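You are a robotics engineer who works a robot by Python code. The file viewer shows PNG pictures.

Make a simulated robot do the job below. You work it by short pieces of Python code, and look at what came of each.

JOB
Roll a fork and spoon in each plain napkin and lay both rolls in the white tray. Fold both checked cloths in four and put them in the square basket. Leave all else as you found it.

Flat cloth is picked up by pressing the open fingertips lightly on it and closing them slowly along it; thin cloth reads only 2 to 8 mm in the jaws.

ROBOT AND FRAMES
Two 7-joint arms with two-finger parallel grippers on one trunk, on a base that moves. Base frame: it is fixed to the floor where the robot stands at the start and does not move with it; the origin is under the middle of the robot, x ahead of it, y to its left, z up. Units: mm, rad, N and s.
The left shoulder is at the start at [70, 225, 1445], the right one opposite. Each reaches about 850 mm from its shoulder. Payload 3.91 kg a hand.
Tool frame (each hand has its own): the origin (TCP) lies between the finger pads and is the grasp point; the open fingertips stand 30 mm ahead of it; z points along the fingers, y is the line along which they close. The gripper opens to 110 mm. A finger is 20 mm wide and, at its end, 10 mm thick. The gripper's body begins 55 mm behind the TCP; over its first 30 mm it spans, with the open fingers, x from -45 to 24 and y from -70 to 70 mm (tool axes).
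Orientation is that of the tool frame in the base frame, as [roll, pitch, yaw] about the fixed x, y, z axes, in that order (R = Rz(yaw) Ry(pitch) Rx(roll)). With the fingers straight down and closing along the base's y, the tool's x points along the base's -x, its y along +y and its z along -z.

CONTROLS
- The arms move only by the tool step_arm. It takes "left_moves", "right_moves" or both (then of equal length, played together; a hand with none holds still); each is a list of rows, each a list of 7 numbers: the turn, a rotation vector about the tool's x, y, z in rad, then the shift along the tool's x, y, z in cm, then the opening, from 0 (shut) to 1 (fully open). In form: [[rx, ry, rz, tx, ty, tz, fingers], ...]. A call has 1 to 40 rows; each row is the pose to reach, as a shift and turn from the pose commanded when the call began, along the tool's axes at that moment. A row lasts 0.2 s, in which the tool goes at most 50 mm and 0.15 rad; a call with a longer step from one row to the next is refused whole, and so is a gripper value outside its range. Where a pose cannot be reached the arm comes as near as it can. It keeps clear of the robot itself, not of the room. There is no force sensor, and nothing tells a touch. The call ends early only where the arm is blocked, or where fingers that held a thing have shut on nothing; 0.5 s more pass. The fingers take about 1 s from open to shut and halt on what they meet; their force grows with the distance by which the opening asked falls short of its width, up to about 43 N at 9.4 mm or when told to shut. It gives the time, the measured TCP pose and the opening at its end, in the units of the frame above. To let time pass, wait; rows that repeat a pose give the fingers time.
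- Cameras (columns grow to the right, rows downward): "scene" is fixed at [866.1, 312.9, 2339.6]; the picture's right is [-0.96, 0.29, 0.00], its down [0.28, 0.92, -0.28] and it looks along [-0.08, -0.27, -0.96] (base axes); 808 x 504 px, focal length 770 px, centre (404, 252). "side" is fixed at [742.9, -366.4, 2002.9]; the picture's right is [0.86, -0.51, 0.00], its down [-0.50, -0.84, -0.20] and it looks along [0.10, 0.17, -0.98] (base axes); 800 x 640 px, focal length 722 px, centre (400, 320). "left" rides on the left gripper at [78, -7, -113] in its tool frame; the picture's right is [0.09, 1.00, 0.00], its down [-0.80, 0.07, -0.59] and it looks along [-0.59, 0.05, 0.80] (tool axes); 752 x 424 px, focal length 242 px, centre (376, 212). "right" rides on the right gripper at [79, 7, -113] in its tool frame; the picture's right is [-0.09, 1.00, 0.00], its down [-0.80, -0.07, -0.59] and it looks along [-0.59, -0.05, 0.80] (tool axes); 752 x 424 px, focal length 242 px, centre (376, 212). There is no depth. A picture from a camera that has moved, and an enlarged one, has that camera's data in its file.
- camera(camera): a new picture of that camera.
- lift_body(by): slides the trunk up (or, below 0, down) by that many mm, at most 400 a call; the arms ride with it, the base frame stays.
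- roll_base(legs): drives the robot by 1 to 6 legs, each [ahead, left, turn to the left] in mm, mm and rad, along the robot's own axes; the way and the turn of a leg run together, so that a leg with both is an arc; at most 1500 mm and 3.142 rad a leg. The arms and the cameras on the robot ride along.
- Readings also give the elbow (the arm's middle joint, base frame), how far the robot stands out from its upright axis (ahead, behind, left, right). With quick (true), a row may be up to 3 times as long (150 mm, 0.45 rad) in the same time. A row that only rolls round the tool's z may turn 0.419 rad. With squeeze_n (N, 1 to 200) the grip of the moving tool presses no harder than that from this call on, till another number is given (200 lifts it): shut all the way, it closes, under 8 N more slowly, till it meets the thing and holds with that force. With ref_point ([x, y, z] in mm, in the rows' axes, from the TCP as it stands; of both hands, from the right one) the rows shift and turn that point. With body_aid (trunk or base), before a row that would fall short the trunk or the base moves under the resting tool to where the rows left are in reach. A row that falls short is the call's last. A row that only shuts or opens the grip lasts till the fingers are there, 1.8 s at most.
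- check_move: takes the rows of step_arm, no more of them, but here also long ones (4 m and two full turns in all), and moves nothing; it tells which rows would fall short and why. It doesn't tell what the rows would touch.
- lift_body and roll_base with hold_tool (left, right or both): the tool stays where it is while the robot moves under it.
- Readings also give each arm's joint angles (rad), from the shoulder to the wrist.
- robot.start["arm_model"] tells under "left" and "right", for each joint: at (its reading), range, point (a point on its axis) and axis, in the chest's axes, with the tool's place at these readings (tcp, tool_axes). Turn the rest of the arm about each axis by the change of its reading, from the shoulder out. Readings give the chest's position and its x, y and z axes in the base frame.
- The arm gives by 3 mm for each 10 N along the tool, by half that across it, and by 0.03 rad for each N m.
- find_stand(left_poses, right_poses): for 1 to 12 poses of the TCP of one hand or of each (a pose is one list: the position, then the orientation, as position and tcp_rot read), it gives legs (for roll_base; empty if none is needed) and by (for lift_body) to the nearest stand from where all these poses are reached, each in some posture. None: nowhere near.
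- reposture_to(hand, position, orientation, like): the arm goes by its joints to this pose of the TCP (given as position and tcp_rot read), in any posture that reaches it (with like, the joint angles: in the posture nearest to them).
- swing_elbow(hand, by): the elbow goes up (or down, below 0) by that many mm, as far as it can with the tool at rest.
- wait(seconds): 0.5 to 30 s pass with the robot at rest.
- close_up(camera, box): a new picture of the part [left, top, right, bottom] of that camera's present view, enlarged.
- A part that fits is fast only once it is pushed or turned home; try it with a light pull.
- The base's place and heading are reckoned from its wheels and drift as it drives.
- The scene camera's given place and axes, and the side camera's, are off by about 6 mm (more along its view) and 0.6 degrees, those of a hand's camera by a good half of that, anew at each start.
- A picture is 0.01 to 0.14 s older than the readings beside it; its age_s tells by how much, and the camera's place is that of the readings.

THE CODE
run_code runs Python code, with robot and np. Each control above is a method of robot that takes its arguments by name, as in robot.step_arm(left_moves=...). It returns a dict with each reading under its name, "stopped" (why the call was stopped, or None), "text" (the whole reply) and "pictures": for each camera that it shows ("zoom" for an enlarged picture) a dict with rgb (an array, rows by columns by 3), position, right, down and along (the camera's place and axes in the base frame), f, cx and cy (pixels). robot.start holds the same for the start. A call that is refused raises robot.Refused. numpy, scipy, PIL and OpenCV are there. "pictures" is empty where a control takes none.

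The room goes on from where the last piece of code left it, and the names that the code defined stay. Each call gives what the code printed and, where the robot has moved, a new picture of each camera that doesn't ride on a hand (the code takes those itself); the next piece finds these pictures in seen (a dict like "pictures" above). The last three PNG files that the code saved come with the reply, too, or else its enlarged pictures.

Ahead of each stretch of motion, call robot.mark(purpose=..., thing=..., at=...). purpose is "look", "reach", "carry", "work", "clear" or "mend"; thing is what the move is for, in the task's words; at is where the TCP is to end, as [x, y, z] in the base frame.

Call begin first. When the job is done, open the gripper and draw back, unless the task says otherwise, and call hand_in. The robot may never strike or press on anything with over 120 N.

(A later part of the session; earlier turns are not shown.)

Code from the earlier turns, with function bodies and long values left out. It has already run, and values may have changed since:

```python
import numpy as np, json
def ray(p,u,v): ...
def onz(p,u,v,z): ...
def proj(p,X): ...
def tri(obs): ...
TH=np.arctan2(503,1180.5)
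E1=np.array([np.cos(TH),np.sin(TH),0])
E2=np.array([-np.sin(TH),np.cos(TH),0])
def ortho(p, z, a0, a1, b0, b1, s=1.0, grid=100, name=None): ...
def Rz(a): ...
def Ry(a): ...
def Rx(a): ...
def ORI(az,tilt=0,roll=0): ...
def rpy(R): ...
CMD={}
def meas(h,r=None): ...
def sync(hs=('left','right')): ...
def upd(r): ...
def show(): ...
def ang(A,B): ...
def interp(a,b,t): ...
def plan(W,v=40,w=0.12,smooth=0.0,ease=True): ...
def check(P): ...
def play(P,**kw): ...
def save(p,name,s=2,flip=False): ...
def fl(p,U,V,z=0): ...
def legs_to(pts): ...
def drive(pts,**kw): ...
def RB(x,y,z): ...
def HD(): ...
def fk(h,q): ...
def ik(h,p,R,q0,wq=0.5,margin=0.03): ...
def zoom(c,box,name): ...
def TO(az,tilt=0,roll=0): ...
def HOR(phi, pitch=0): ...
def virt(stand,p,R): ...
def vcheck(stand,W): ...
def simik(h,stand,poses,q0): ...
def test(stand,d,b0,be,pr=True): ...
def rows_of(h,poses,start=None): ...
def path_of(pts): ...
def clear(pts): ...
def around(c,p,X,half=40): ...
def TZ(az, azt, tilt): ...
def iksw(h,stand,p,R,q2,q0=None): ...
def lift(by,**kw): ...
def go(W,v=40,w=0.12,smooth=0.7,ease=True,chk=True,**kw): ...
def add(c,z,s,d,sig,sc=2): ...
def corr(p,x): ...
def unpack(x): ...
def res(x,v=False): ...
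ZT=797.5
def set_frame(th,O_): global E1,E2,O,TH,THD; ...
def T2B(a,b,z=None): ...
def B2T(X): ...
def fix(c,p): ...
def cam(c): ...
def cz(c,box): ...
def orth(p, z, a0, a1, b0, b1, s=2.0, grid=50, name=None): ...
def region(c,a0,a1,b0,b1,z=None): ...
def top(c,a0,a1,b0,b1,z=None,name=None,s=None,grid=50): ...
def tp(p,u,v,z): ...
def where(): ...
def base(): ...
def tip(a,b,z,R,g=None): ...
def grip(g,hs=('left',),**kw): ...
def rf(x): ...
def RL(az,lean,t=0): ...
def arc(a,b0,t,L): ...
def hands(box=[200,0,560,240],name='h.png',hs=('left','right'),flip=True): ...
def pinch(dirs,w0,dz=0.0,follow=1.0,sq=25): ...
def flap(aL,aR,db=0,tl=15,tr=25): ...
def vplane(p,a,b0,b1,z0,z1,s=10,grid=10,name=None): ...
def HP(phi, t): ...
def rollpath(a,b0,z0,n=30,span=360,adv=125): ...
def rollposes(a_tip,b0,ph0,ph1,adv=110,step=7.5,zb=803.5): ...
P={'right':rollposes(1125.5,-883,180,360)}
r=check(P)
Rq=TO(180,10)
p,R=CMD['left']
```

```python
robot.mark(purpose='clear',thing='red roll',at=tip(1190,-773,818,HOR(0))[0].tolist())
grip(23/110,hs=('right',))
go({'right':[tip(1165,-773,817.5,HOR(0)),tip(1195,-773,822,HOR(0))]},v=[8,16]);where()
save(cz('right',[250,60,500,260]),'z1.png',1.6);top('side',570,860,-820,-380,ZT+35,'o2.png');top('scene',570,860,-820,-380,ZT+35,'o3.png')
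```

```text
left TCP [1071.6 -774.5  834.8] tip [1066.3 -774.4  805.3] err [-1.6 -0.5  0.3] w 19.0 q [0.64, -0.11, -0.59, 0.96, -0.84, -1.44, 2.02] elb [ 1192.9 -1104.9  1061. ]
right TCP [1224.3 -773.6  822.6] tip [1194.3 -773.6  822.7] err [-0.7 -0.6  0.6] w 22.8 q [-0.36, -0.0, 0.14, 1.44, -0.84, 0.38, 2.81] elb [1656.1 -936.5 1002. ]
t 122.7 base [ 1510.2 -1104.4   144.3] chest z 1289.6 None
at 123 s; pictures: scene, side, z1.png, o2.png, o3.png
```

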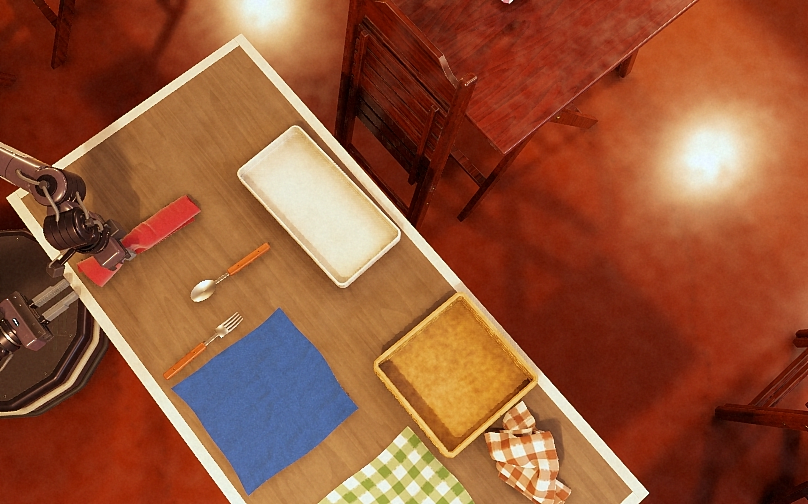

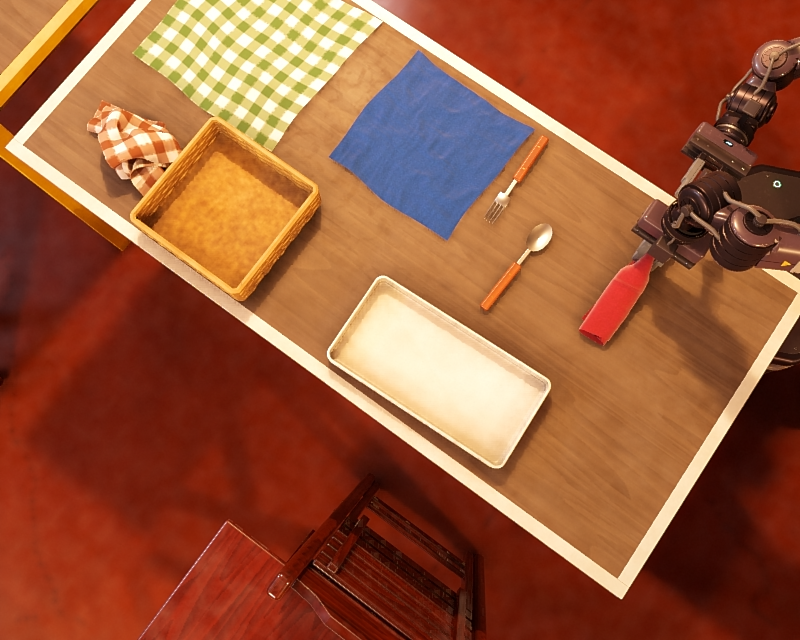

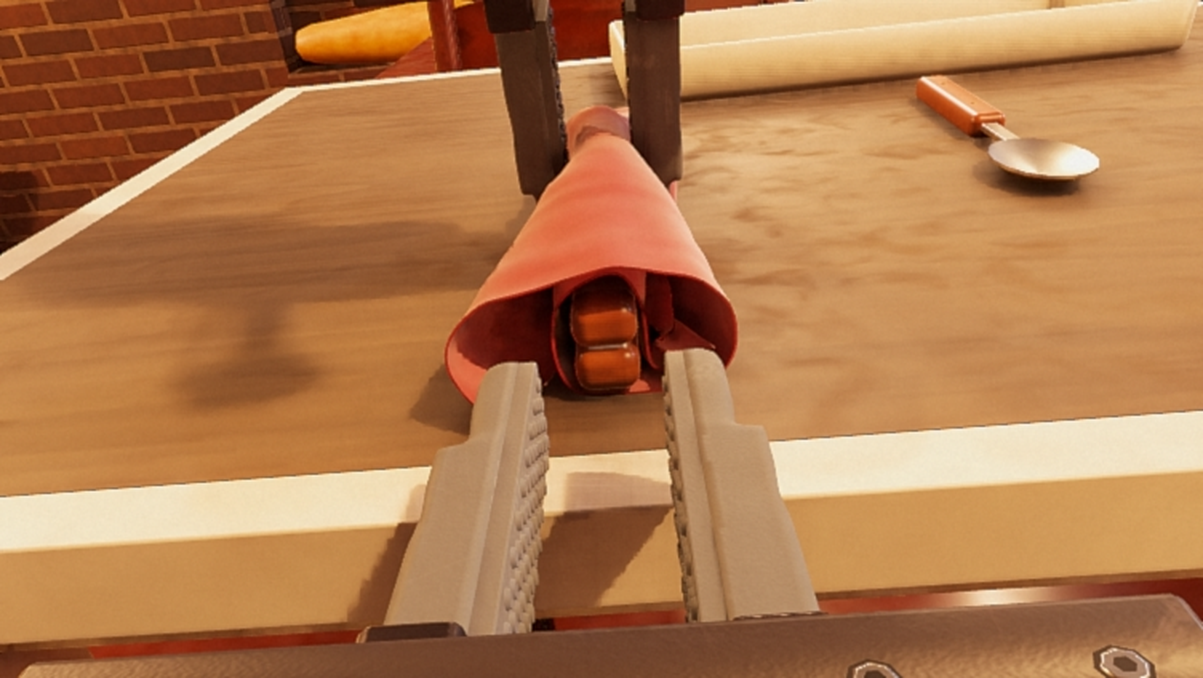

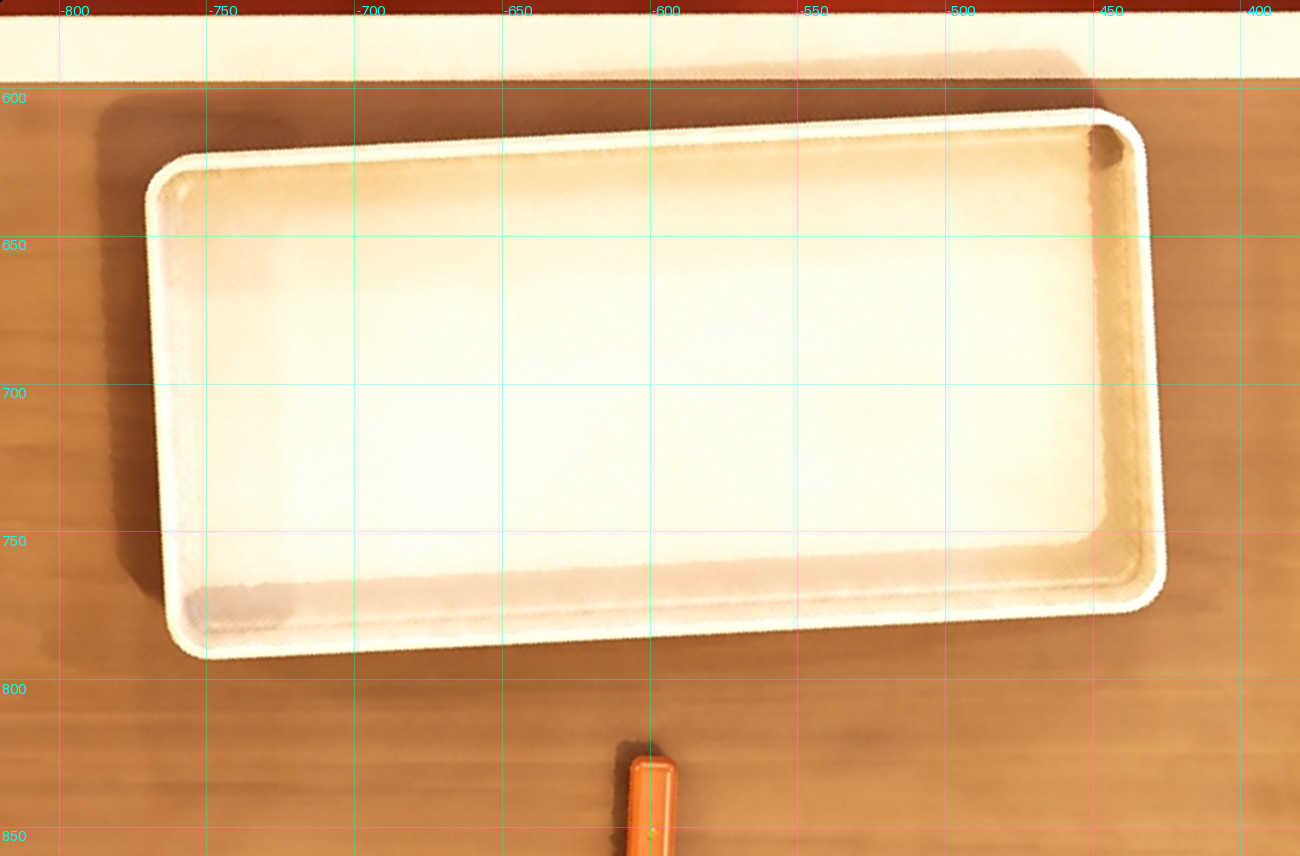

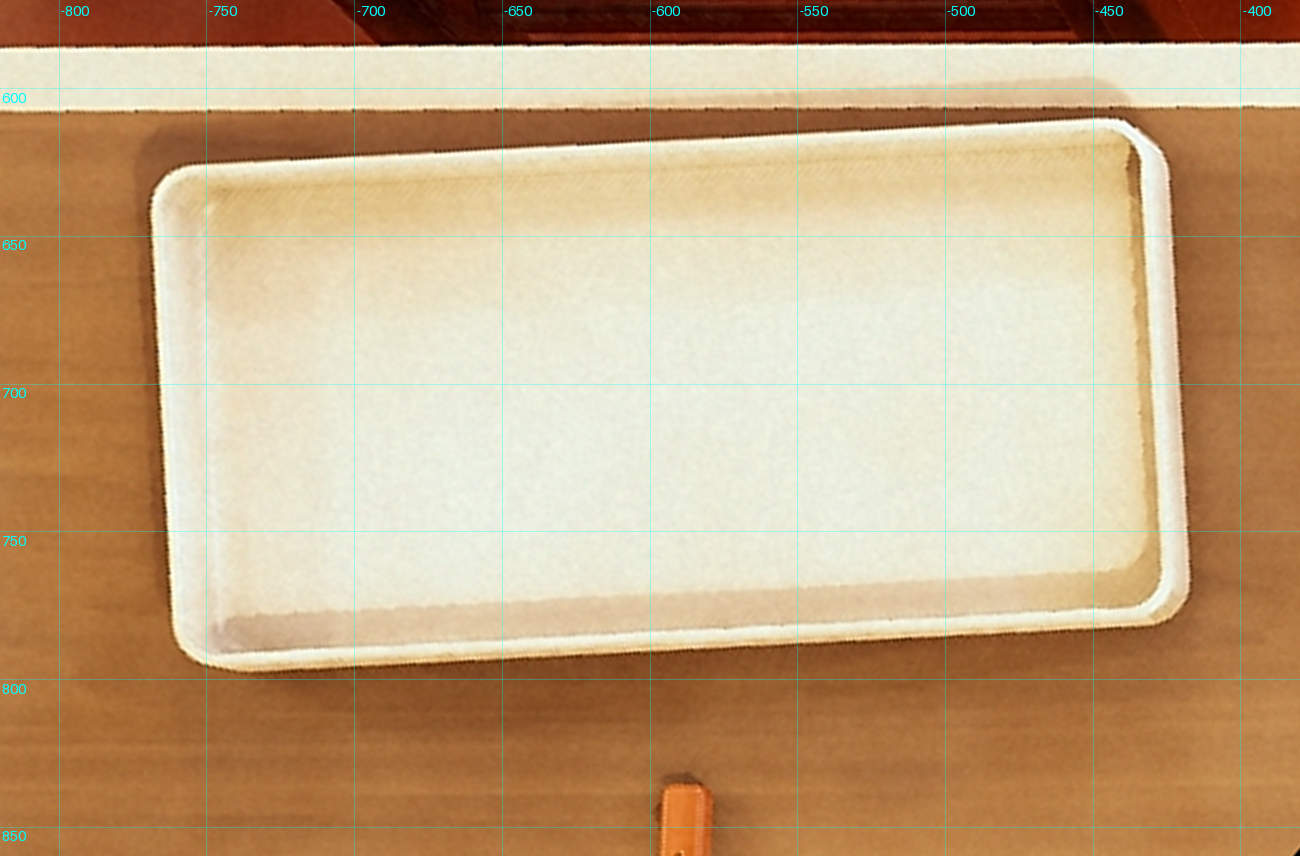

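```python
ZT=799.5
WL=[tip(1060,-776,845,Rq),tip(1000,-795,880,TO(160,10)),tip(905,-820,885,TO(130,10))]
WR=[tip(1235,-760,850,HP(330,85),0.27),tip(1260,-690,880,HP(250,60),0.27),tip(1280,-620,890,HP(190,25),0.27)]
P=plan({'left':WL,'right':WR},[20,35,35],0.145,0.7);check(P)
s2=(1428,-645,144.3,1290);db=500
print(vcheck(s2,{'left':[tip(905,-820,885,TO(130,10))[:2],tip(680,-640,880,TO(92.8,10))[:2],tip(666,-635,808,TO(92.8,10))[:2],tip(680,-640,870,TO(92.8,10))[:2],tip(918,-598,840,TO(180,0))[:2],tip(918,-598,802,TO(180,0))[:2],tip(990,-500,850,TO(90,0))[:2],tip(1068,-383,806,TO(0,0))[:2]]}))
seqR=[tip(1235,-700,850,HP(330,85)),tip(1260,-690,880,HP(250,60))]
seqR=[(p+E2*450,R) for p,R,g in seqR]+[x[:2] for x in[tip(1200,-200,890,HP(190,25)),tip(1120,-464,804,TO(180,20)),tip(1120,-360,830,RL(180,30,20)),tip(1150,-330,885,HP(175,55)),tip(1150,-360,885,HP(110,85)),tip(1140,-380,875,HP(55,90)),tip(1125,-383,815,HP(0,90))]+rollposes(1125.5,-383,0,360,step=20)]
print(vcheck(s2,{'right':seqR}))
```

```text
23 rows: every row is in reach
every row is in reach
right hand would fall short: row 11, 12, 13, 14, 15, 16, 17, 18, 19 (row 11: the arm would meet the robot's body; short by 8.0 mm and 0.332 rad; another posture of the arm reaches the last pose; with body_aid the robot looks for a place from which the rows are in reach)
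at 123 s; pictures: scene, side
```

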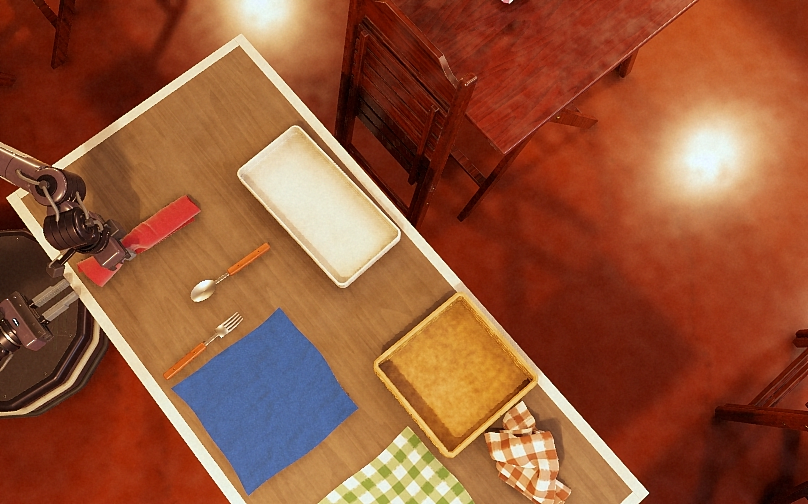

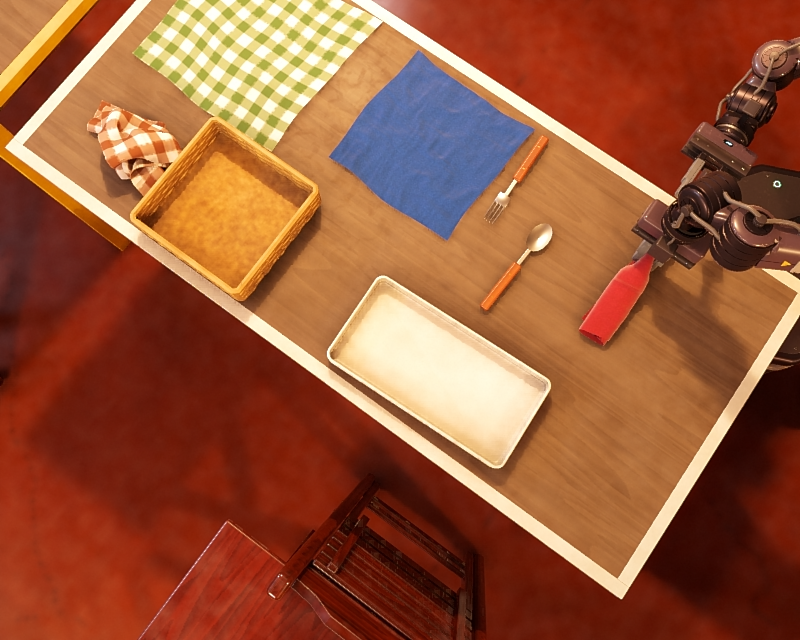

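```python
seqL=[tip(905,-820,885,TO(130,10))[:2],tip(680,-640,880,TO(92.8,10))[:2],tip(666,-635,808,TO(92.8,10))[:2],tip(680,-640,870,TO(92.8,10))[:2],tip(918,-598,840,TO(180,0))[:2],tip(918,-598,802,TO(180,0))[:2],tip(990,-500,850,TO(90,0))[:2],tip(1068,-383,806,TO(0,0))[:2],tip(1070,-512,840,TO(180,10))[:2],tip(915,-459,803,TO(180,15))[:2],tip(915,-360,815,RL(180,22,15))[:2],tip(1066,-274,805,TO(180,10))[:2]]
for s2 in[(1460,-660,144.3,1290),(1450,-680,140,1290),(1470,-630,140,1290),(1450,-640,135,1290),(1480,-620,135,1290),(1470,-640,140,1260)]:
    print(s2,vcheck(s2,{'left':seqL})[:130],'|',vcheck(s2,{'right':seqR})[:130])
```

```text
(1460, -660, 144.3, 1290) left hand would fall short: row 3, 9, 10, 11, 12 (row 3: joint 3 at its end (1 is at the shoulder); short by 37.0 mm and 0.0 rad;  | right hand would fall short: row 11, 12, 13, 14, 15, 16, 17, 18, 19 (row 11: the arm would meet the robot's body; short by 8.0 mm 
(1450, -680, 140, 1290) left hand would fall short: row 9, 10 (row 9: joint 5, 7 at its end (1 is at the shoulder); short by 20.0 mm and 0.454 rad; anothe | right hand would fall short: row 11, 12, 13, 14, 15, 16, 17, 18, 19 (row 11: the arm would meet the robot's body; short by 8.0 mm 
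(1470, -630, 140, 1290) left hand would fall short: row 3, 9, 10 (row 3: joint 3 at its end (1 is at the shoulder); short by 15.0 mm and 0.0 rad; another  | right hand would fall short: row 5, 11, 12, 13, 14, 15, 16, 17, 18, 19 (row 5: the arm would meet the other arm; short by 21.0 mm 
(1450, -640, 135, 1290) left hand would fall short: row 9, 10, 11 (row 9: joint 5, 7 at its end (1 is at the shoulder); short by 20.0 mm and 0.471 rad; an | right hand would fall short: row 5, 11, 12, 13, 14, 15, 16, 17, 18, 19 (row 5: the arm would meet the other arm; short by 17.0 mm 
(1480, -620, 135, 1290) left hand would fall short: row 3, 9, 10 (row 3: joint 3 at its end (1 is at the shoulder); short by 3.0 mm and 0.0 rad; another p | right hand would fall short: row 4, 5, 11, 12, 13, 14, 15, 16, 17, 18, 19 (row 4: the arm would meet the other arm; short by 33.0 
(1470, -640, 140, 1260) left hand would fall short: row 9, 10 (row 9: joint 5, 7 at its end (1 is at the shoulder); short by 20.0 mm and 0.471 rad; anothe | right hand would fall short: row 10, 11, 12, 13, 14, 15, 16, 17, 18, 19 (row 10: the arm would meet the robot's body; short by 1.0
at 123 s; pictures: scene, side
```

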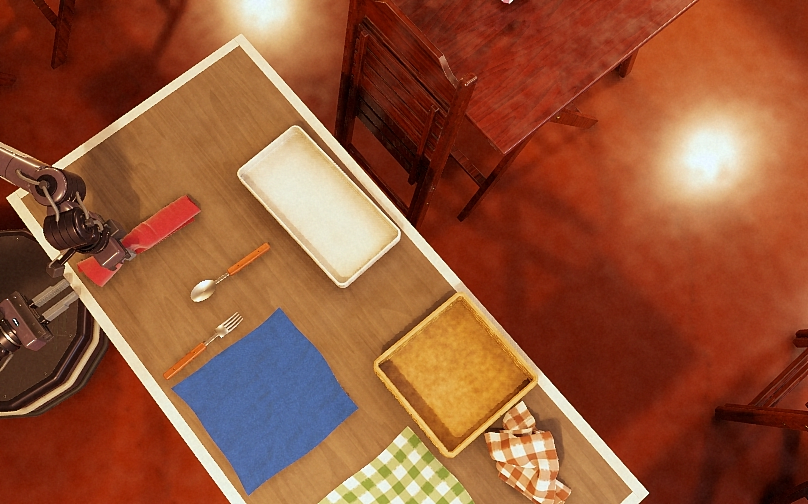

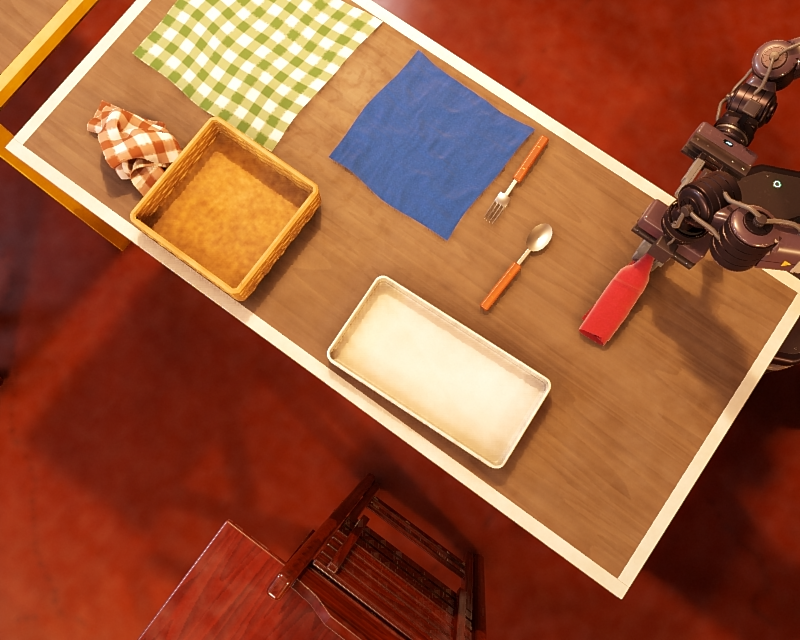

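```python
seqR2=seqR[:9]+[tip(1125.5,-383+110*ph/360,822,HOR(ph))[:2] for ph in range(20,361,20)]
seqL2=seqL[:8]+[tip(1070,-440,850,TO(90,5))[:2]]+seqL[8:]
for s2 in[(1428,-645,144.3,1290),(1450,-680,140,1290),(1450,-650,138,1290)]:
    print(s2,vcheck(s2,{'left':seqL2})[:130],'|',vcheck(s2,{'right':seqR2})[:130])
```

```text
(1428, -645, 144.3, 1290) left hand would fall short: row 10, 11 (row 10: joint 5, 7 at its end (1 is at the shoulder); short by 21.0 mm and 0.489 rad; the  | right hand would fall short: row 11, 12, 13, 14, 15, 16, 17, 18, 19 (row 11: the arm would meet the robot's body; short by 6.0 mm 
(1450, -680, 140, 1290) left hand would fall short: row 10, 11 (row 10: joint 5, 7 at its end (1 is at the shoulder); short by 19.0 mm and 0.436 rad; anot | right hand would fall short: row 11, 12, 13, 14, 15, 16, 17, 18, 19 (row 11: the arm would meet the robot's body; short by 6.0 mm 
(1450, -650, 138, 1290) left hand would fall short: row 10, 11 (row 10: joint 5, 7 at its end (1 is at the shoulder); short by 20.0 mm and 0.436 rad; anot | right hand would fall short: row 5, 11, 12, 13, 14, 15, 16, 17, 18, 19 (row 5: the arm would meet the other arm; short by 20.0 mm
at 123 s; pictures: scene, side
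```

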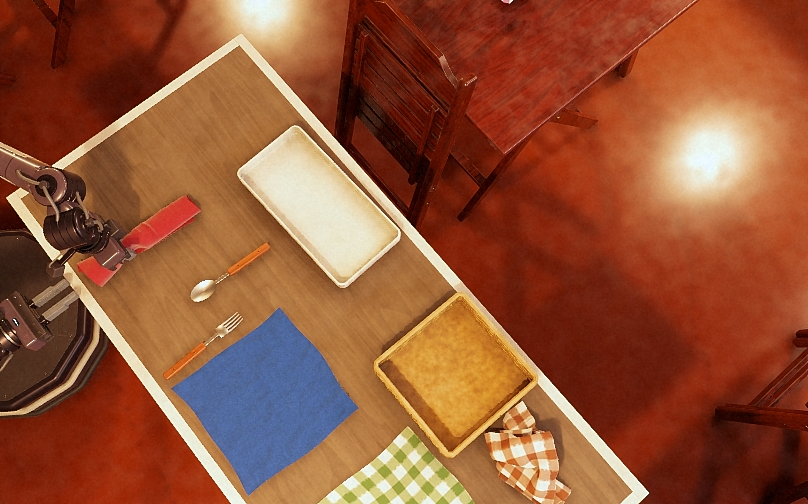

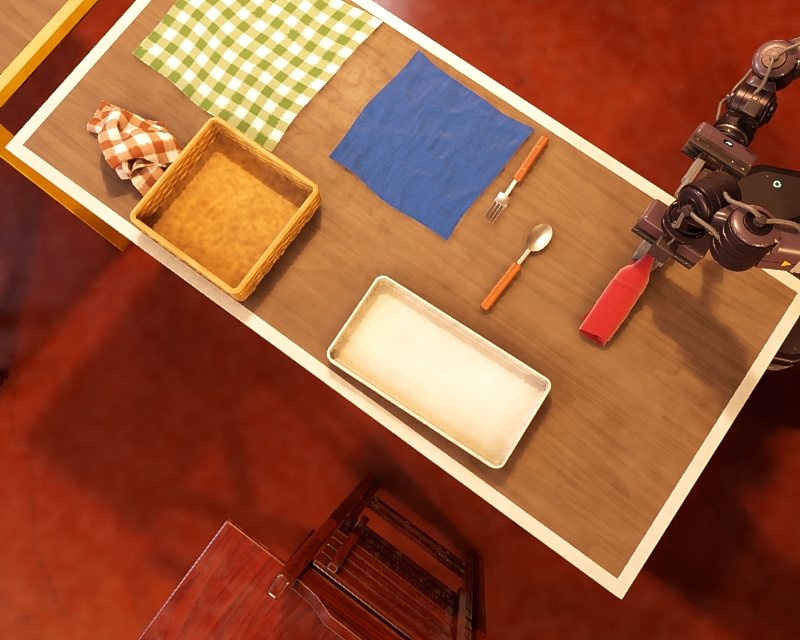

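```python
robot.mark(purpose='carry',thing='red roll',at=tip(666,-635,808,TO(92.8,10))[0].tolist())
play(P);where()
seqR3=seqR2[2:]
for s2 in[(1510,-604,144.3,1290),(1428,-645,144.3,1290),(1450,-680,140,1290),(1450,-650,138,1290)]:
    print(s2,vcheck(s2,{'right':seqR3})[:200])
save(cz('left',[200,0,560,240]),'z2.png',1.6,True);top('side',700,1050,-1000,-620,880,'o2.png')
```

```text
left TCP [ 907.4 -824.1  914. ] tip [ 904.1 -820.1  884.4] err [-0.9 -0.1 -0.5] w 19.0 q [0.93, 0.08, -0.34, 0.74, -1.23, -1.22, 1.17] elb [ 1107. -1118.  1127.]
right TCP [1291.9 -621.4  917.6] tip [1279.2 -621.2  890.4] err [-0.8 -1.4  0.4] w 29.8 q [0.17, 0.98, -0.29, 1.92, -1.22, -0.48, 1.4] elb [1691.3 -659.7 1124. ]
t 128.4 base [ 1510.2 -1104.4   144.3] chest z 1290.1 None
(1510, -604, 144.3, 1290) every row is in reach
(1428, -645, 144.3, 1290) every row is in reach
(1450, -680, 140, 1290) every row is in reach
(1450, -650, 138, 1290) every row is in reach
at 128 s; pictures: scene, side, z2.png, o2.png
```

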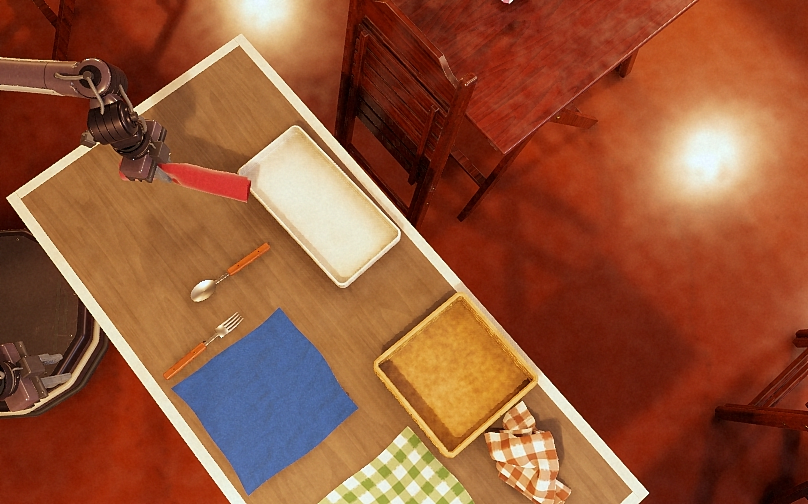

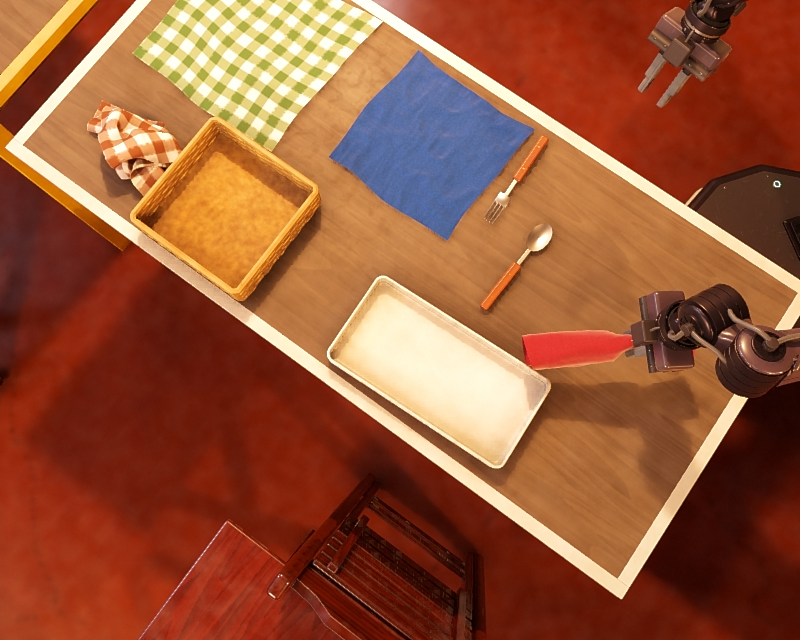

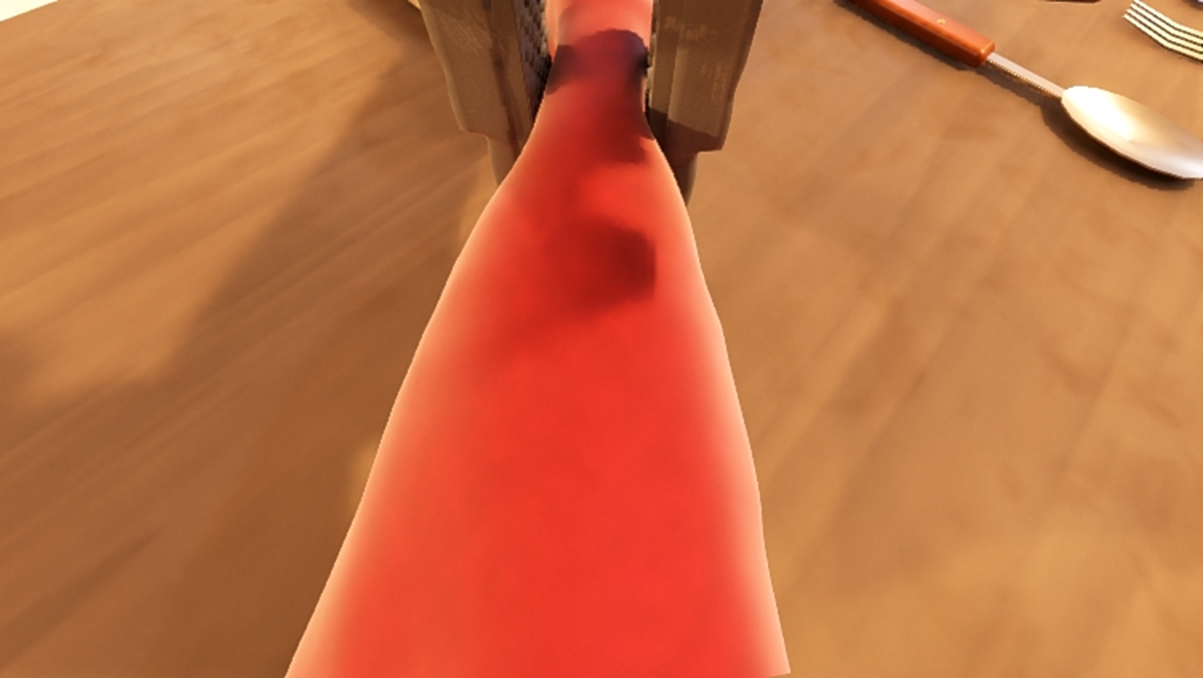

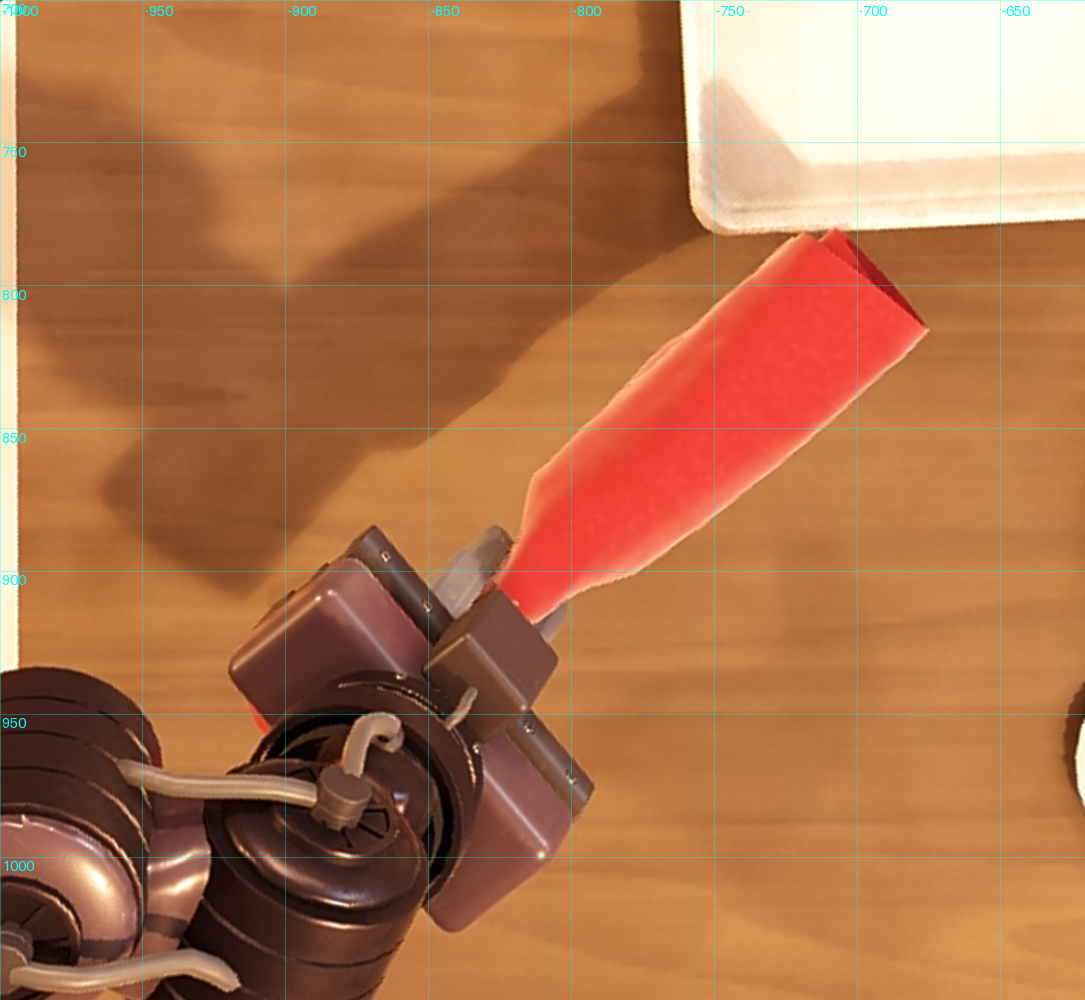

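```python
pts=[(1500,-900,143),(1442,-665,141)];clear(pts)
robot.mark(purpose='carry',thing='red roll',at=tip(666,-635,808,TO(92.8,10))[0].tolist())
drive(pts,hold_tool='left');where()
Rr=cam('right');Lr=cam('left')
orth(Rr,ZT+3,820,1230,-520,280,1.8,50,'o1.png');orth(Lr,ZT+3,560,1100,-1060,-400,2,50,'o2.png')
```

```text
legNR 304; legFR 813; legNL 882; D2foot 880; chair3 760; chair1 952; yleg 1031; [1442. -665.  141.]
legs [[129.37, -158.52, -0.02], [190.39, -149.48, -0.03]]
base [ 1509.1 -1061.7   143.8] None
left TCP [ 907.  -826.1  914.1] tip [ 903.8 -822.1  884.5] err [0. 0. 0.] w 19.0 q [0.82, 0.15, -0.24, 0.92, -1.45, -1.26, 1.31] elb [ 1108.1 -1100.9  1103. ]
right TCP [1291.9 -574.9  917.9] tip [1279.2 -574.7  890.7] err [0. 0. 0.] w 29.8 q [0.17, 0.98, -0.28, 1.92, -1.22, -0.48, 1.4] elb [1690.7 -614.6 1124. ]
t 130.1 base [ 1509.1 -1061.7   143.8] chest z 1290.1 None
at 130 s; pictures: scene, side, o1.png, o2.png
```

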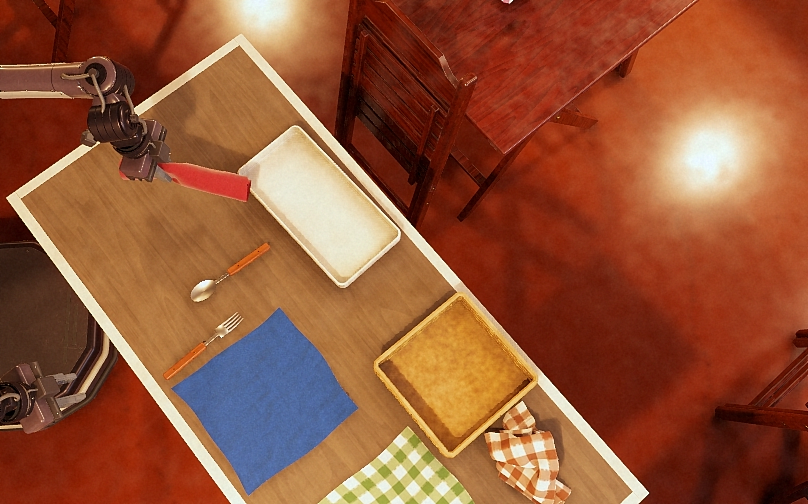

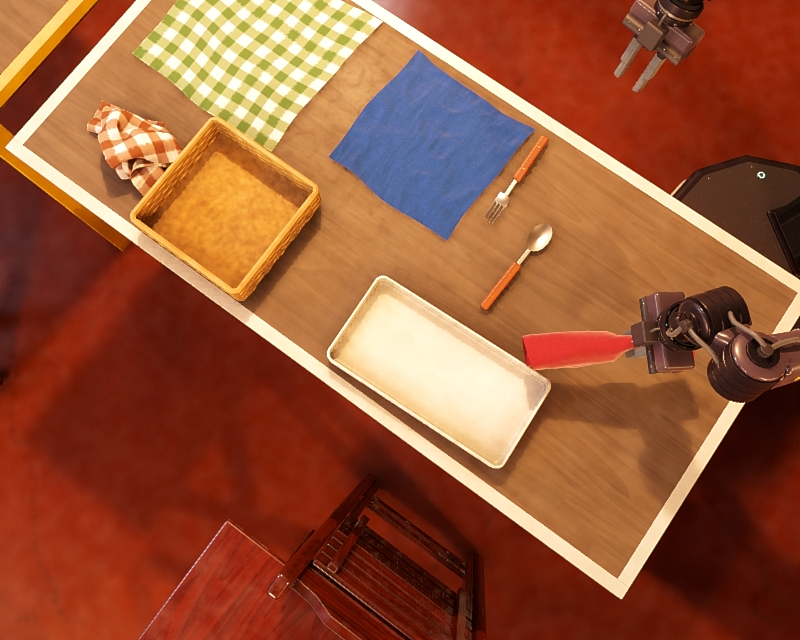

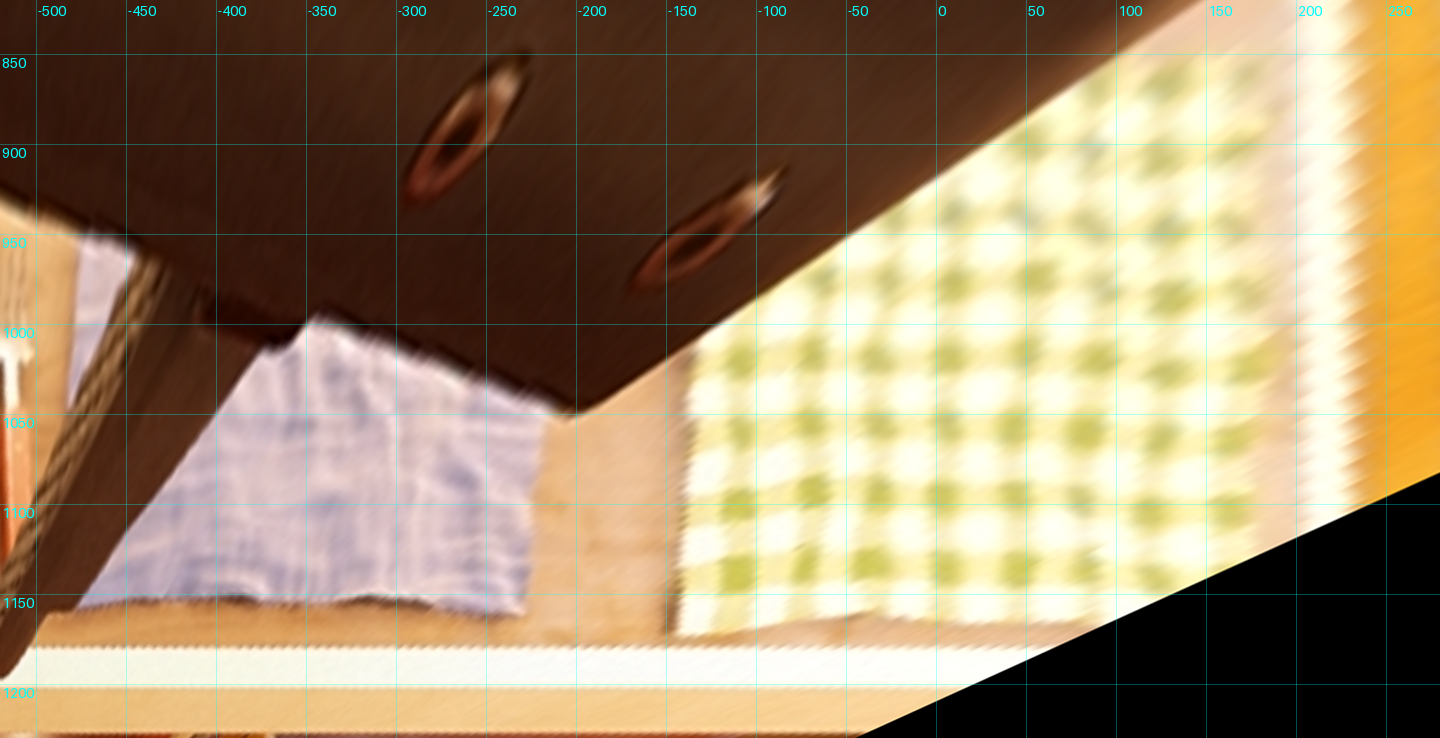

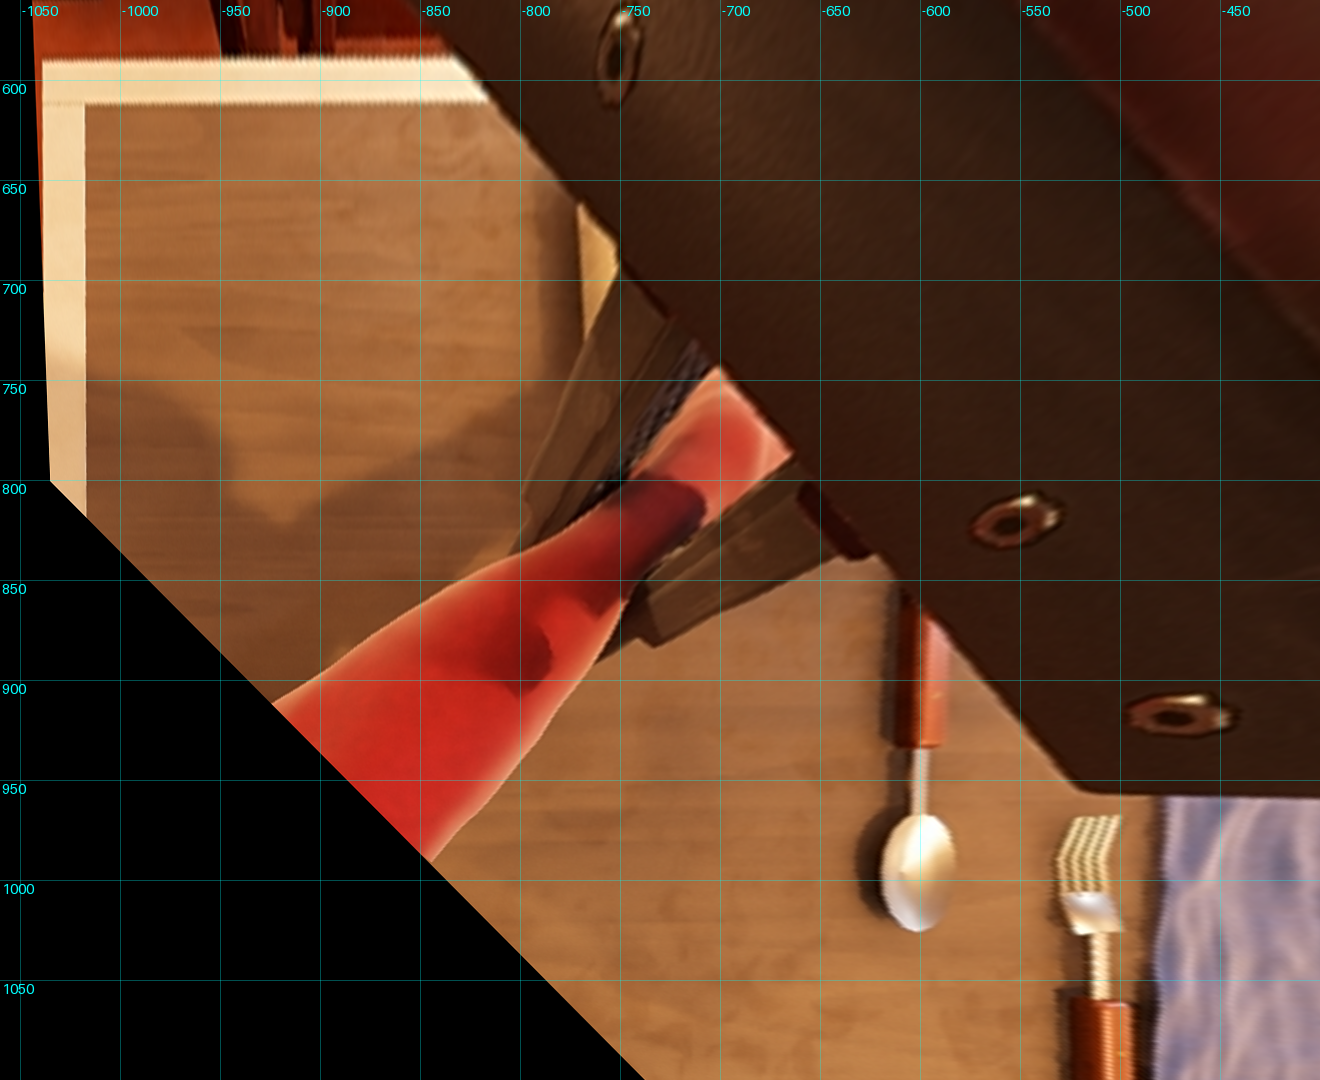

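```python
robot.mark(purpose='carry',thing='red roll',at=tip(666,-635,808,TO(92.8,10))[0].tolist())
go({'left':[tip(870,-900,903,TO(96,10))]},v=30);where()
pts=[(1498,-900,143),(1442,-672,141)];clear(pts)
drive(pts);where()
Rr=cam('right');Lr=cam('left')
orth(Rr,ZT+1,820,1230,-520,280,1.8,50,'o1.png');orth(Lr,ZT+1,560,1210,-800,-150,1.6,50,'o2.png')
```

```text
left TCP [ 869.8 -905.2  932.1] tip [ 869.3 -900.1  902.5] err [-0.8 -0.  -0.4] w 19.0 q [1.47, 0.65, -1.72, 1.14, -1.18, 0.07, 1.24] elb [ 1019.8 -1192.9  1261. ]
right TCP [1291.3 -574.8  917.8] tip [1278.6 -574.6  890.6] err [-0.6  0.2 -0.1] w 29.8 q [0.17, 0.98, -0.28, 1.92, -1.22, -0.48, 1.4] elb [1690.7 -614.6 1123. ]
t 133.8 base [ 1509.1 -1061.7   143.8] chest z 1289.4 None
legNR 302; legFR 812; legNL 888; D2foot 913; chair3 802; chair1 952; yleg 1038; [1442. -672.  141.]
legs [[105.33, -123.19, -0.01], [184.51, -145.2, -0.03]]
base [1445.1 -683.3  140.8] None
left TCP [ 815.5 -491.4  932.7] tip [ 815.2 -486.1  903.2] err [0. 0. 0.] w 19.0 q [1.47, 0.66, -1.72, 1.16, -1.17, 0.06, 1.25] elb [ 949.7 -789.  1261. ]
right TCP [1253.  -183.   917.6] tip [1240.4 -182.2  890.4] err [0. 0. 0.] w 29.8 q [0.17, 0.98, -0.28, 1.92, -1.22, -0.48, 1.4] elb [1649.8 -243.4 1123. ]
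t 147.9 base [1445.1 -683.3  140.8] chest z 1289.4 None
at 148 s; pictures: scene, side, o1.png, o2.png
```

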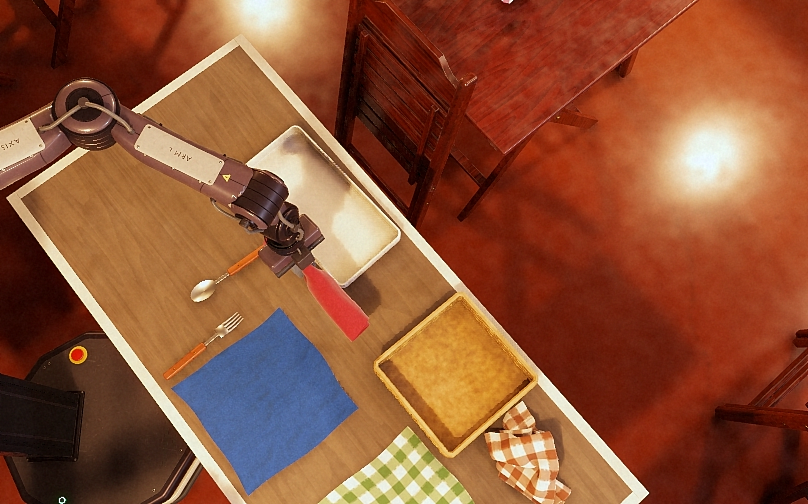

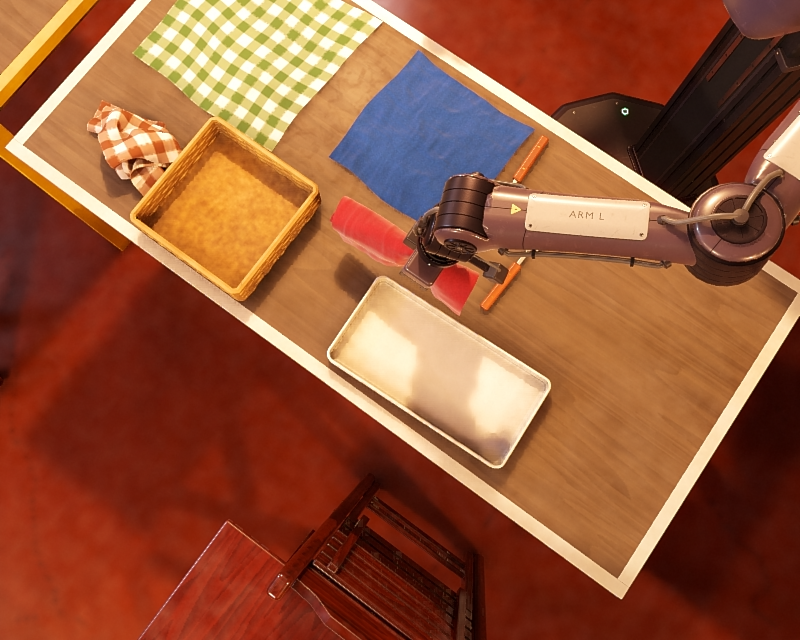

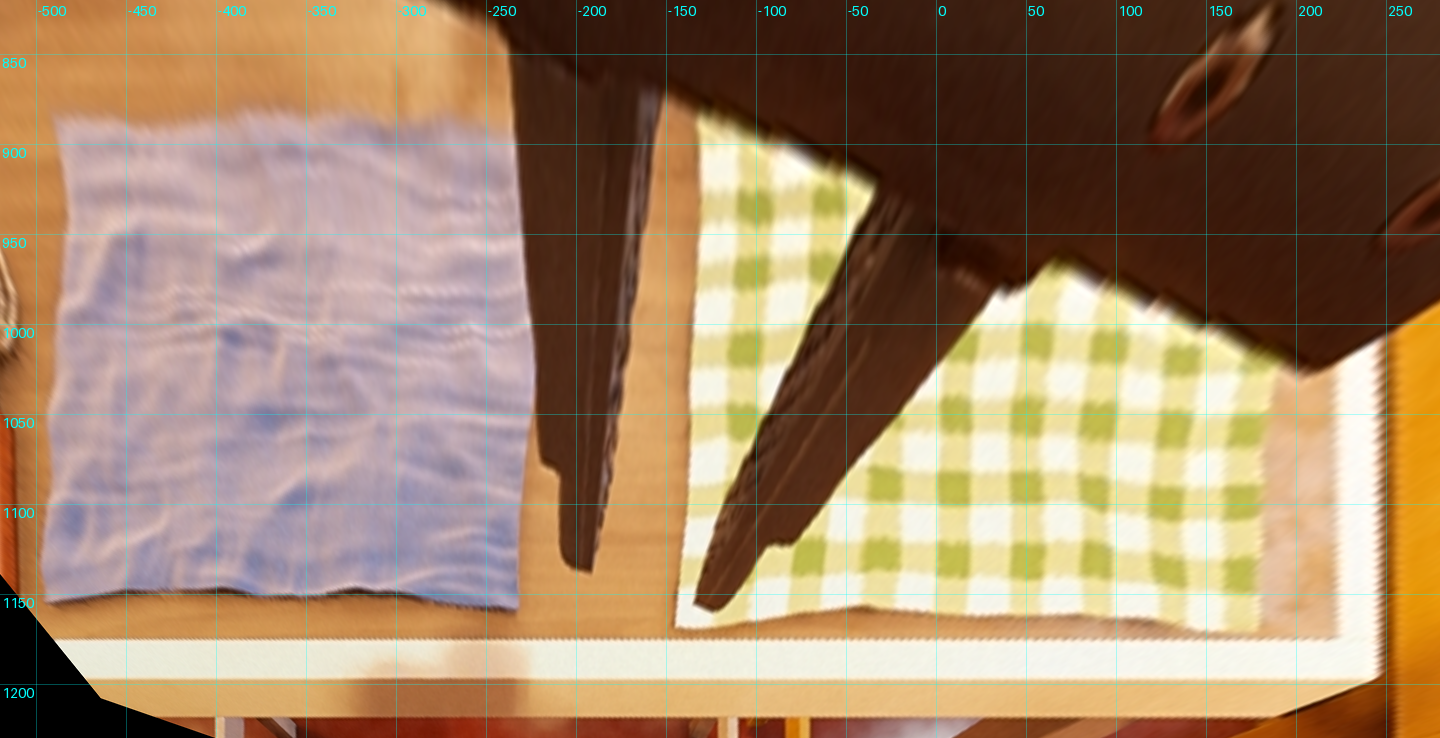

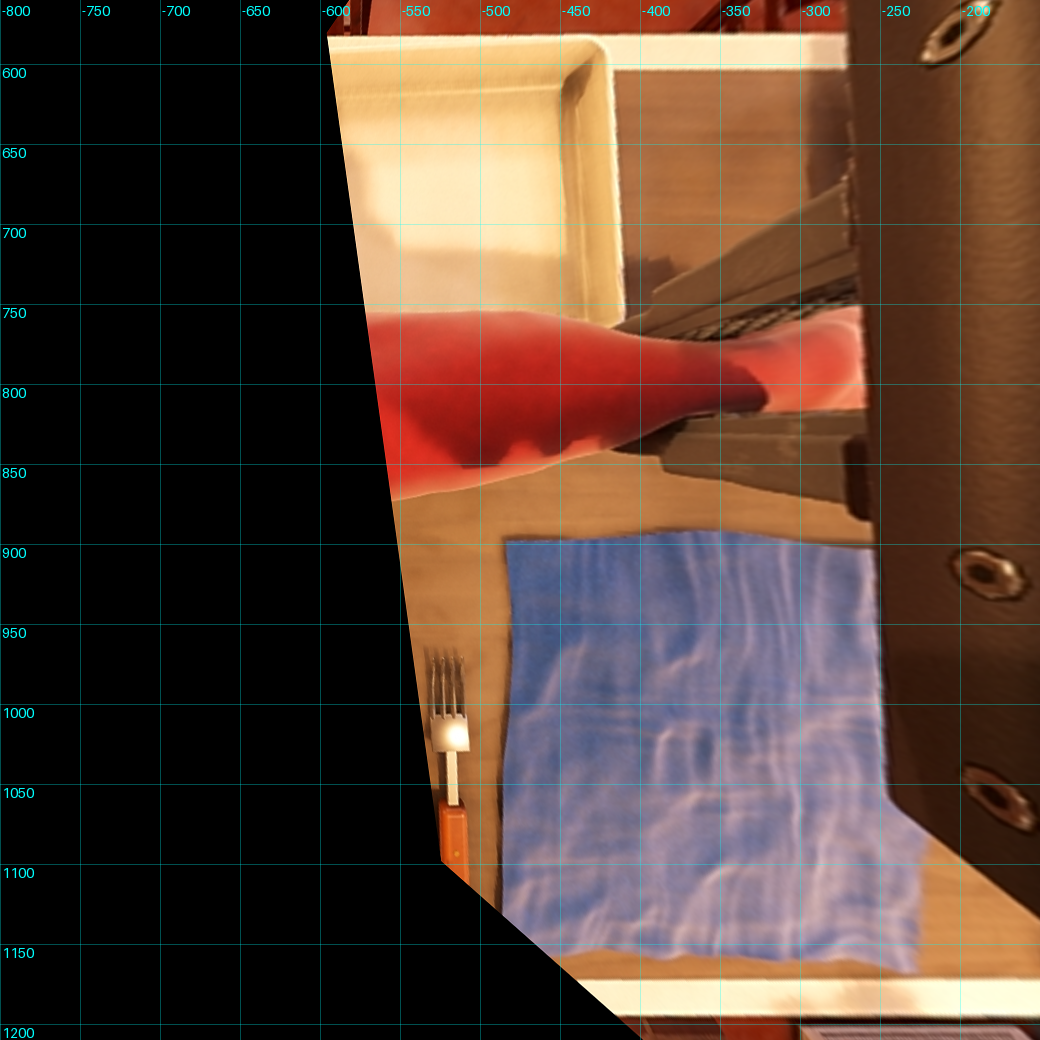

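```python
def reloc(da,db,dth=0,about=(1000,-300)):
    # things truly at (a,b) were seen at (a+da,b+db), turned by dth about 'about'
    c=T2B(about[0],about[1],0);Rr=Rz(dth)
    set_frame(TH+np.radians(dth),c+Rr@(O-c)+E1*da+E2*db)
reloc(0,-5,0.15,(1100,-350))
Rt=TO(92.8,10)
robot.mark(purpose='carry',thing='red roll',at=tip(666,-635,806.5,Rt)[0].tolist())
go({'left':[tip(705,-625,868,Rt),tip(688,-634,828,Rt),tip(670,-635,812,Rt),tip(667,-635,806.5,Rt)]},v=[35,20,10,5]);where()
save(cz('left',[150,0,610,260]),'z2.png',1.6,True);top('side',570,860,-820,-380,ZT+20,'o2.png')
```

```text
left TCP [ 665.1 -639.5  838.4] tip [ 664.8 -634.1  808.9] err [-2.2  0.7  2.4] w 19.0 q [1.24, 0.44, -2.43, 0.19, -0.62, 0.92, 1.14] elb [ 973.9 -734.7 1187. ]
right TCP [1253.9 -178.6  917.9] tip [1241.3 -177.8  890.7] err [ 0.5 -0.2  0.3] w 29.8 q [0.17, 0.98, -0.29, 1.92, -1.22, -0.48, 1.4] elb [1650.1 -239.9 1124. ]
t 151.0 base [1444.2 -679.2  140.6] chest z 1290.2 None
at 151 s; pictures: scene, side, z2.png, o2.png
```

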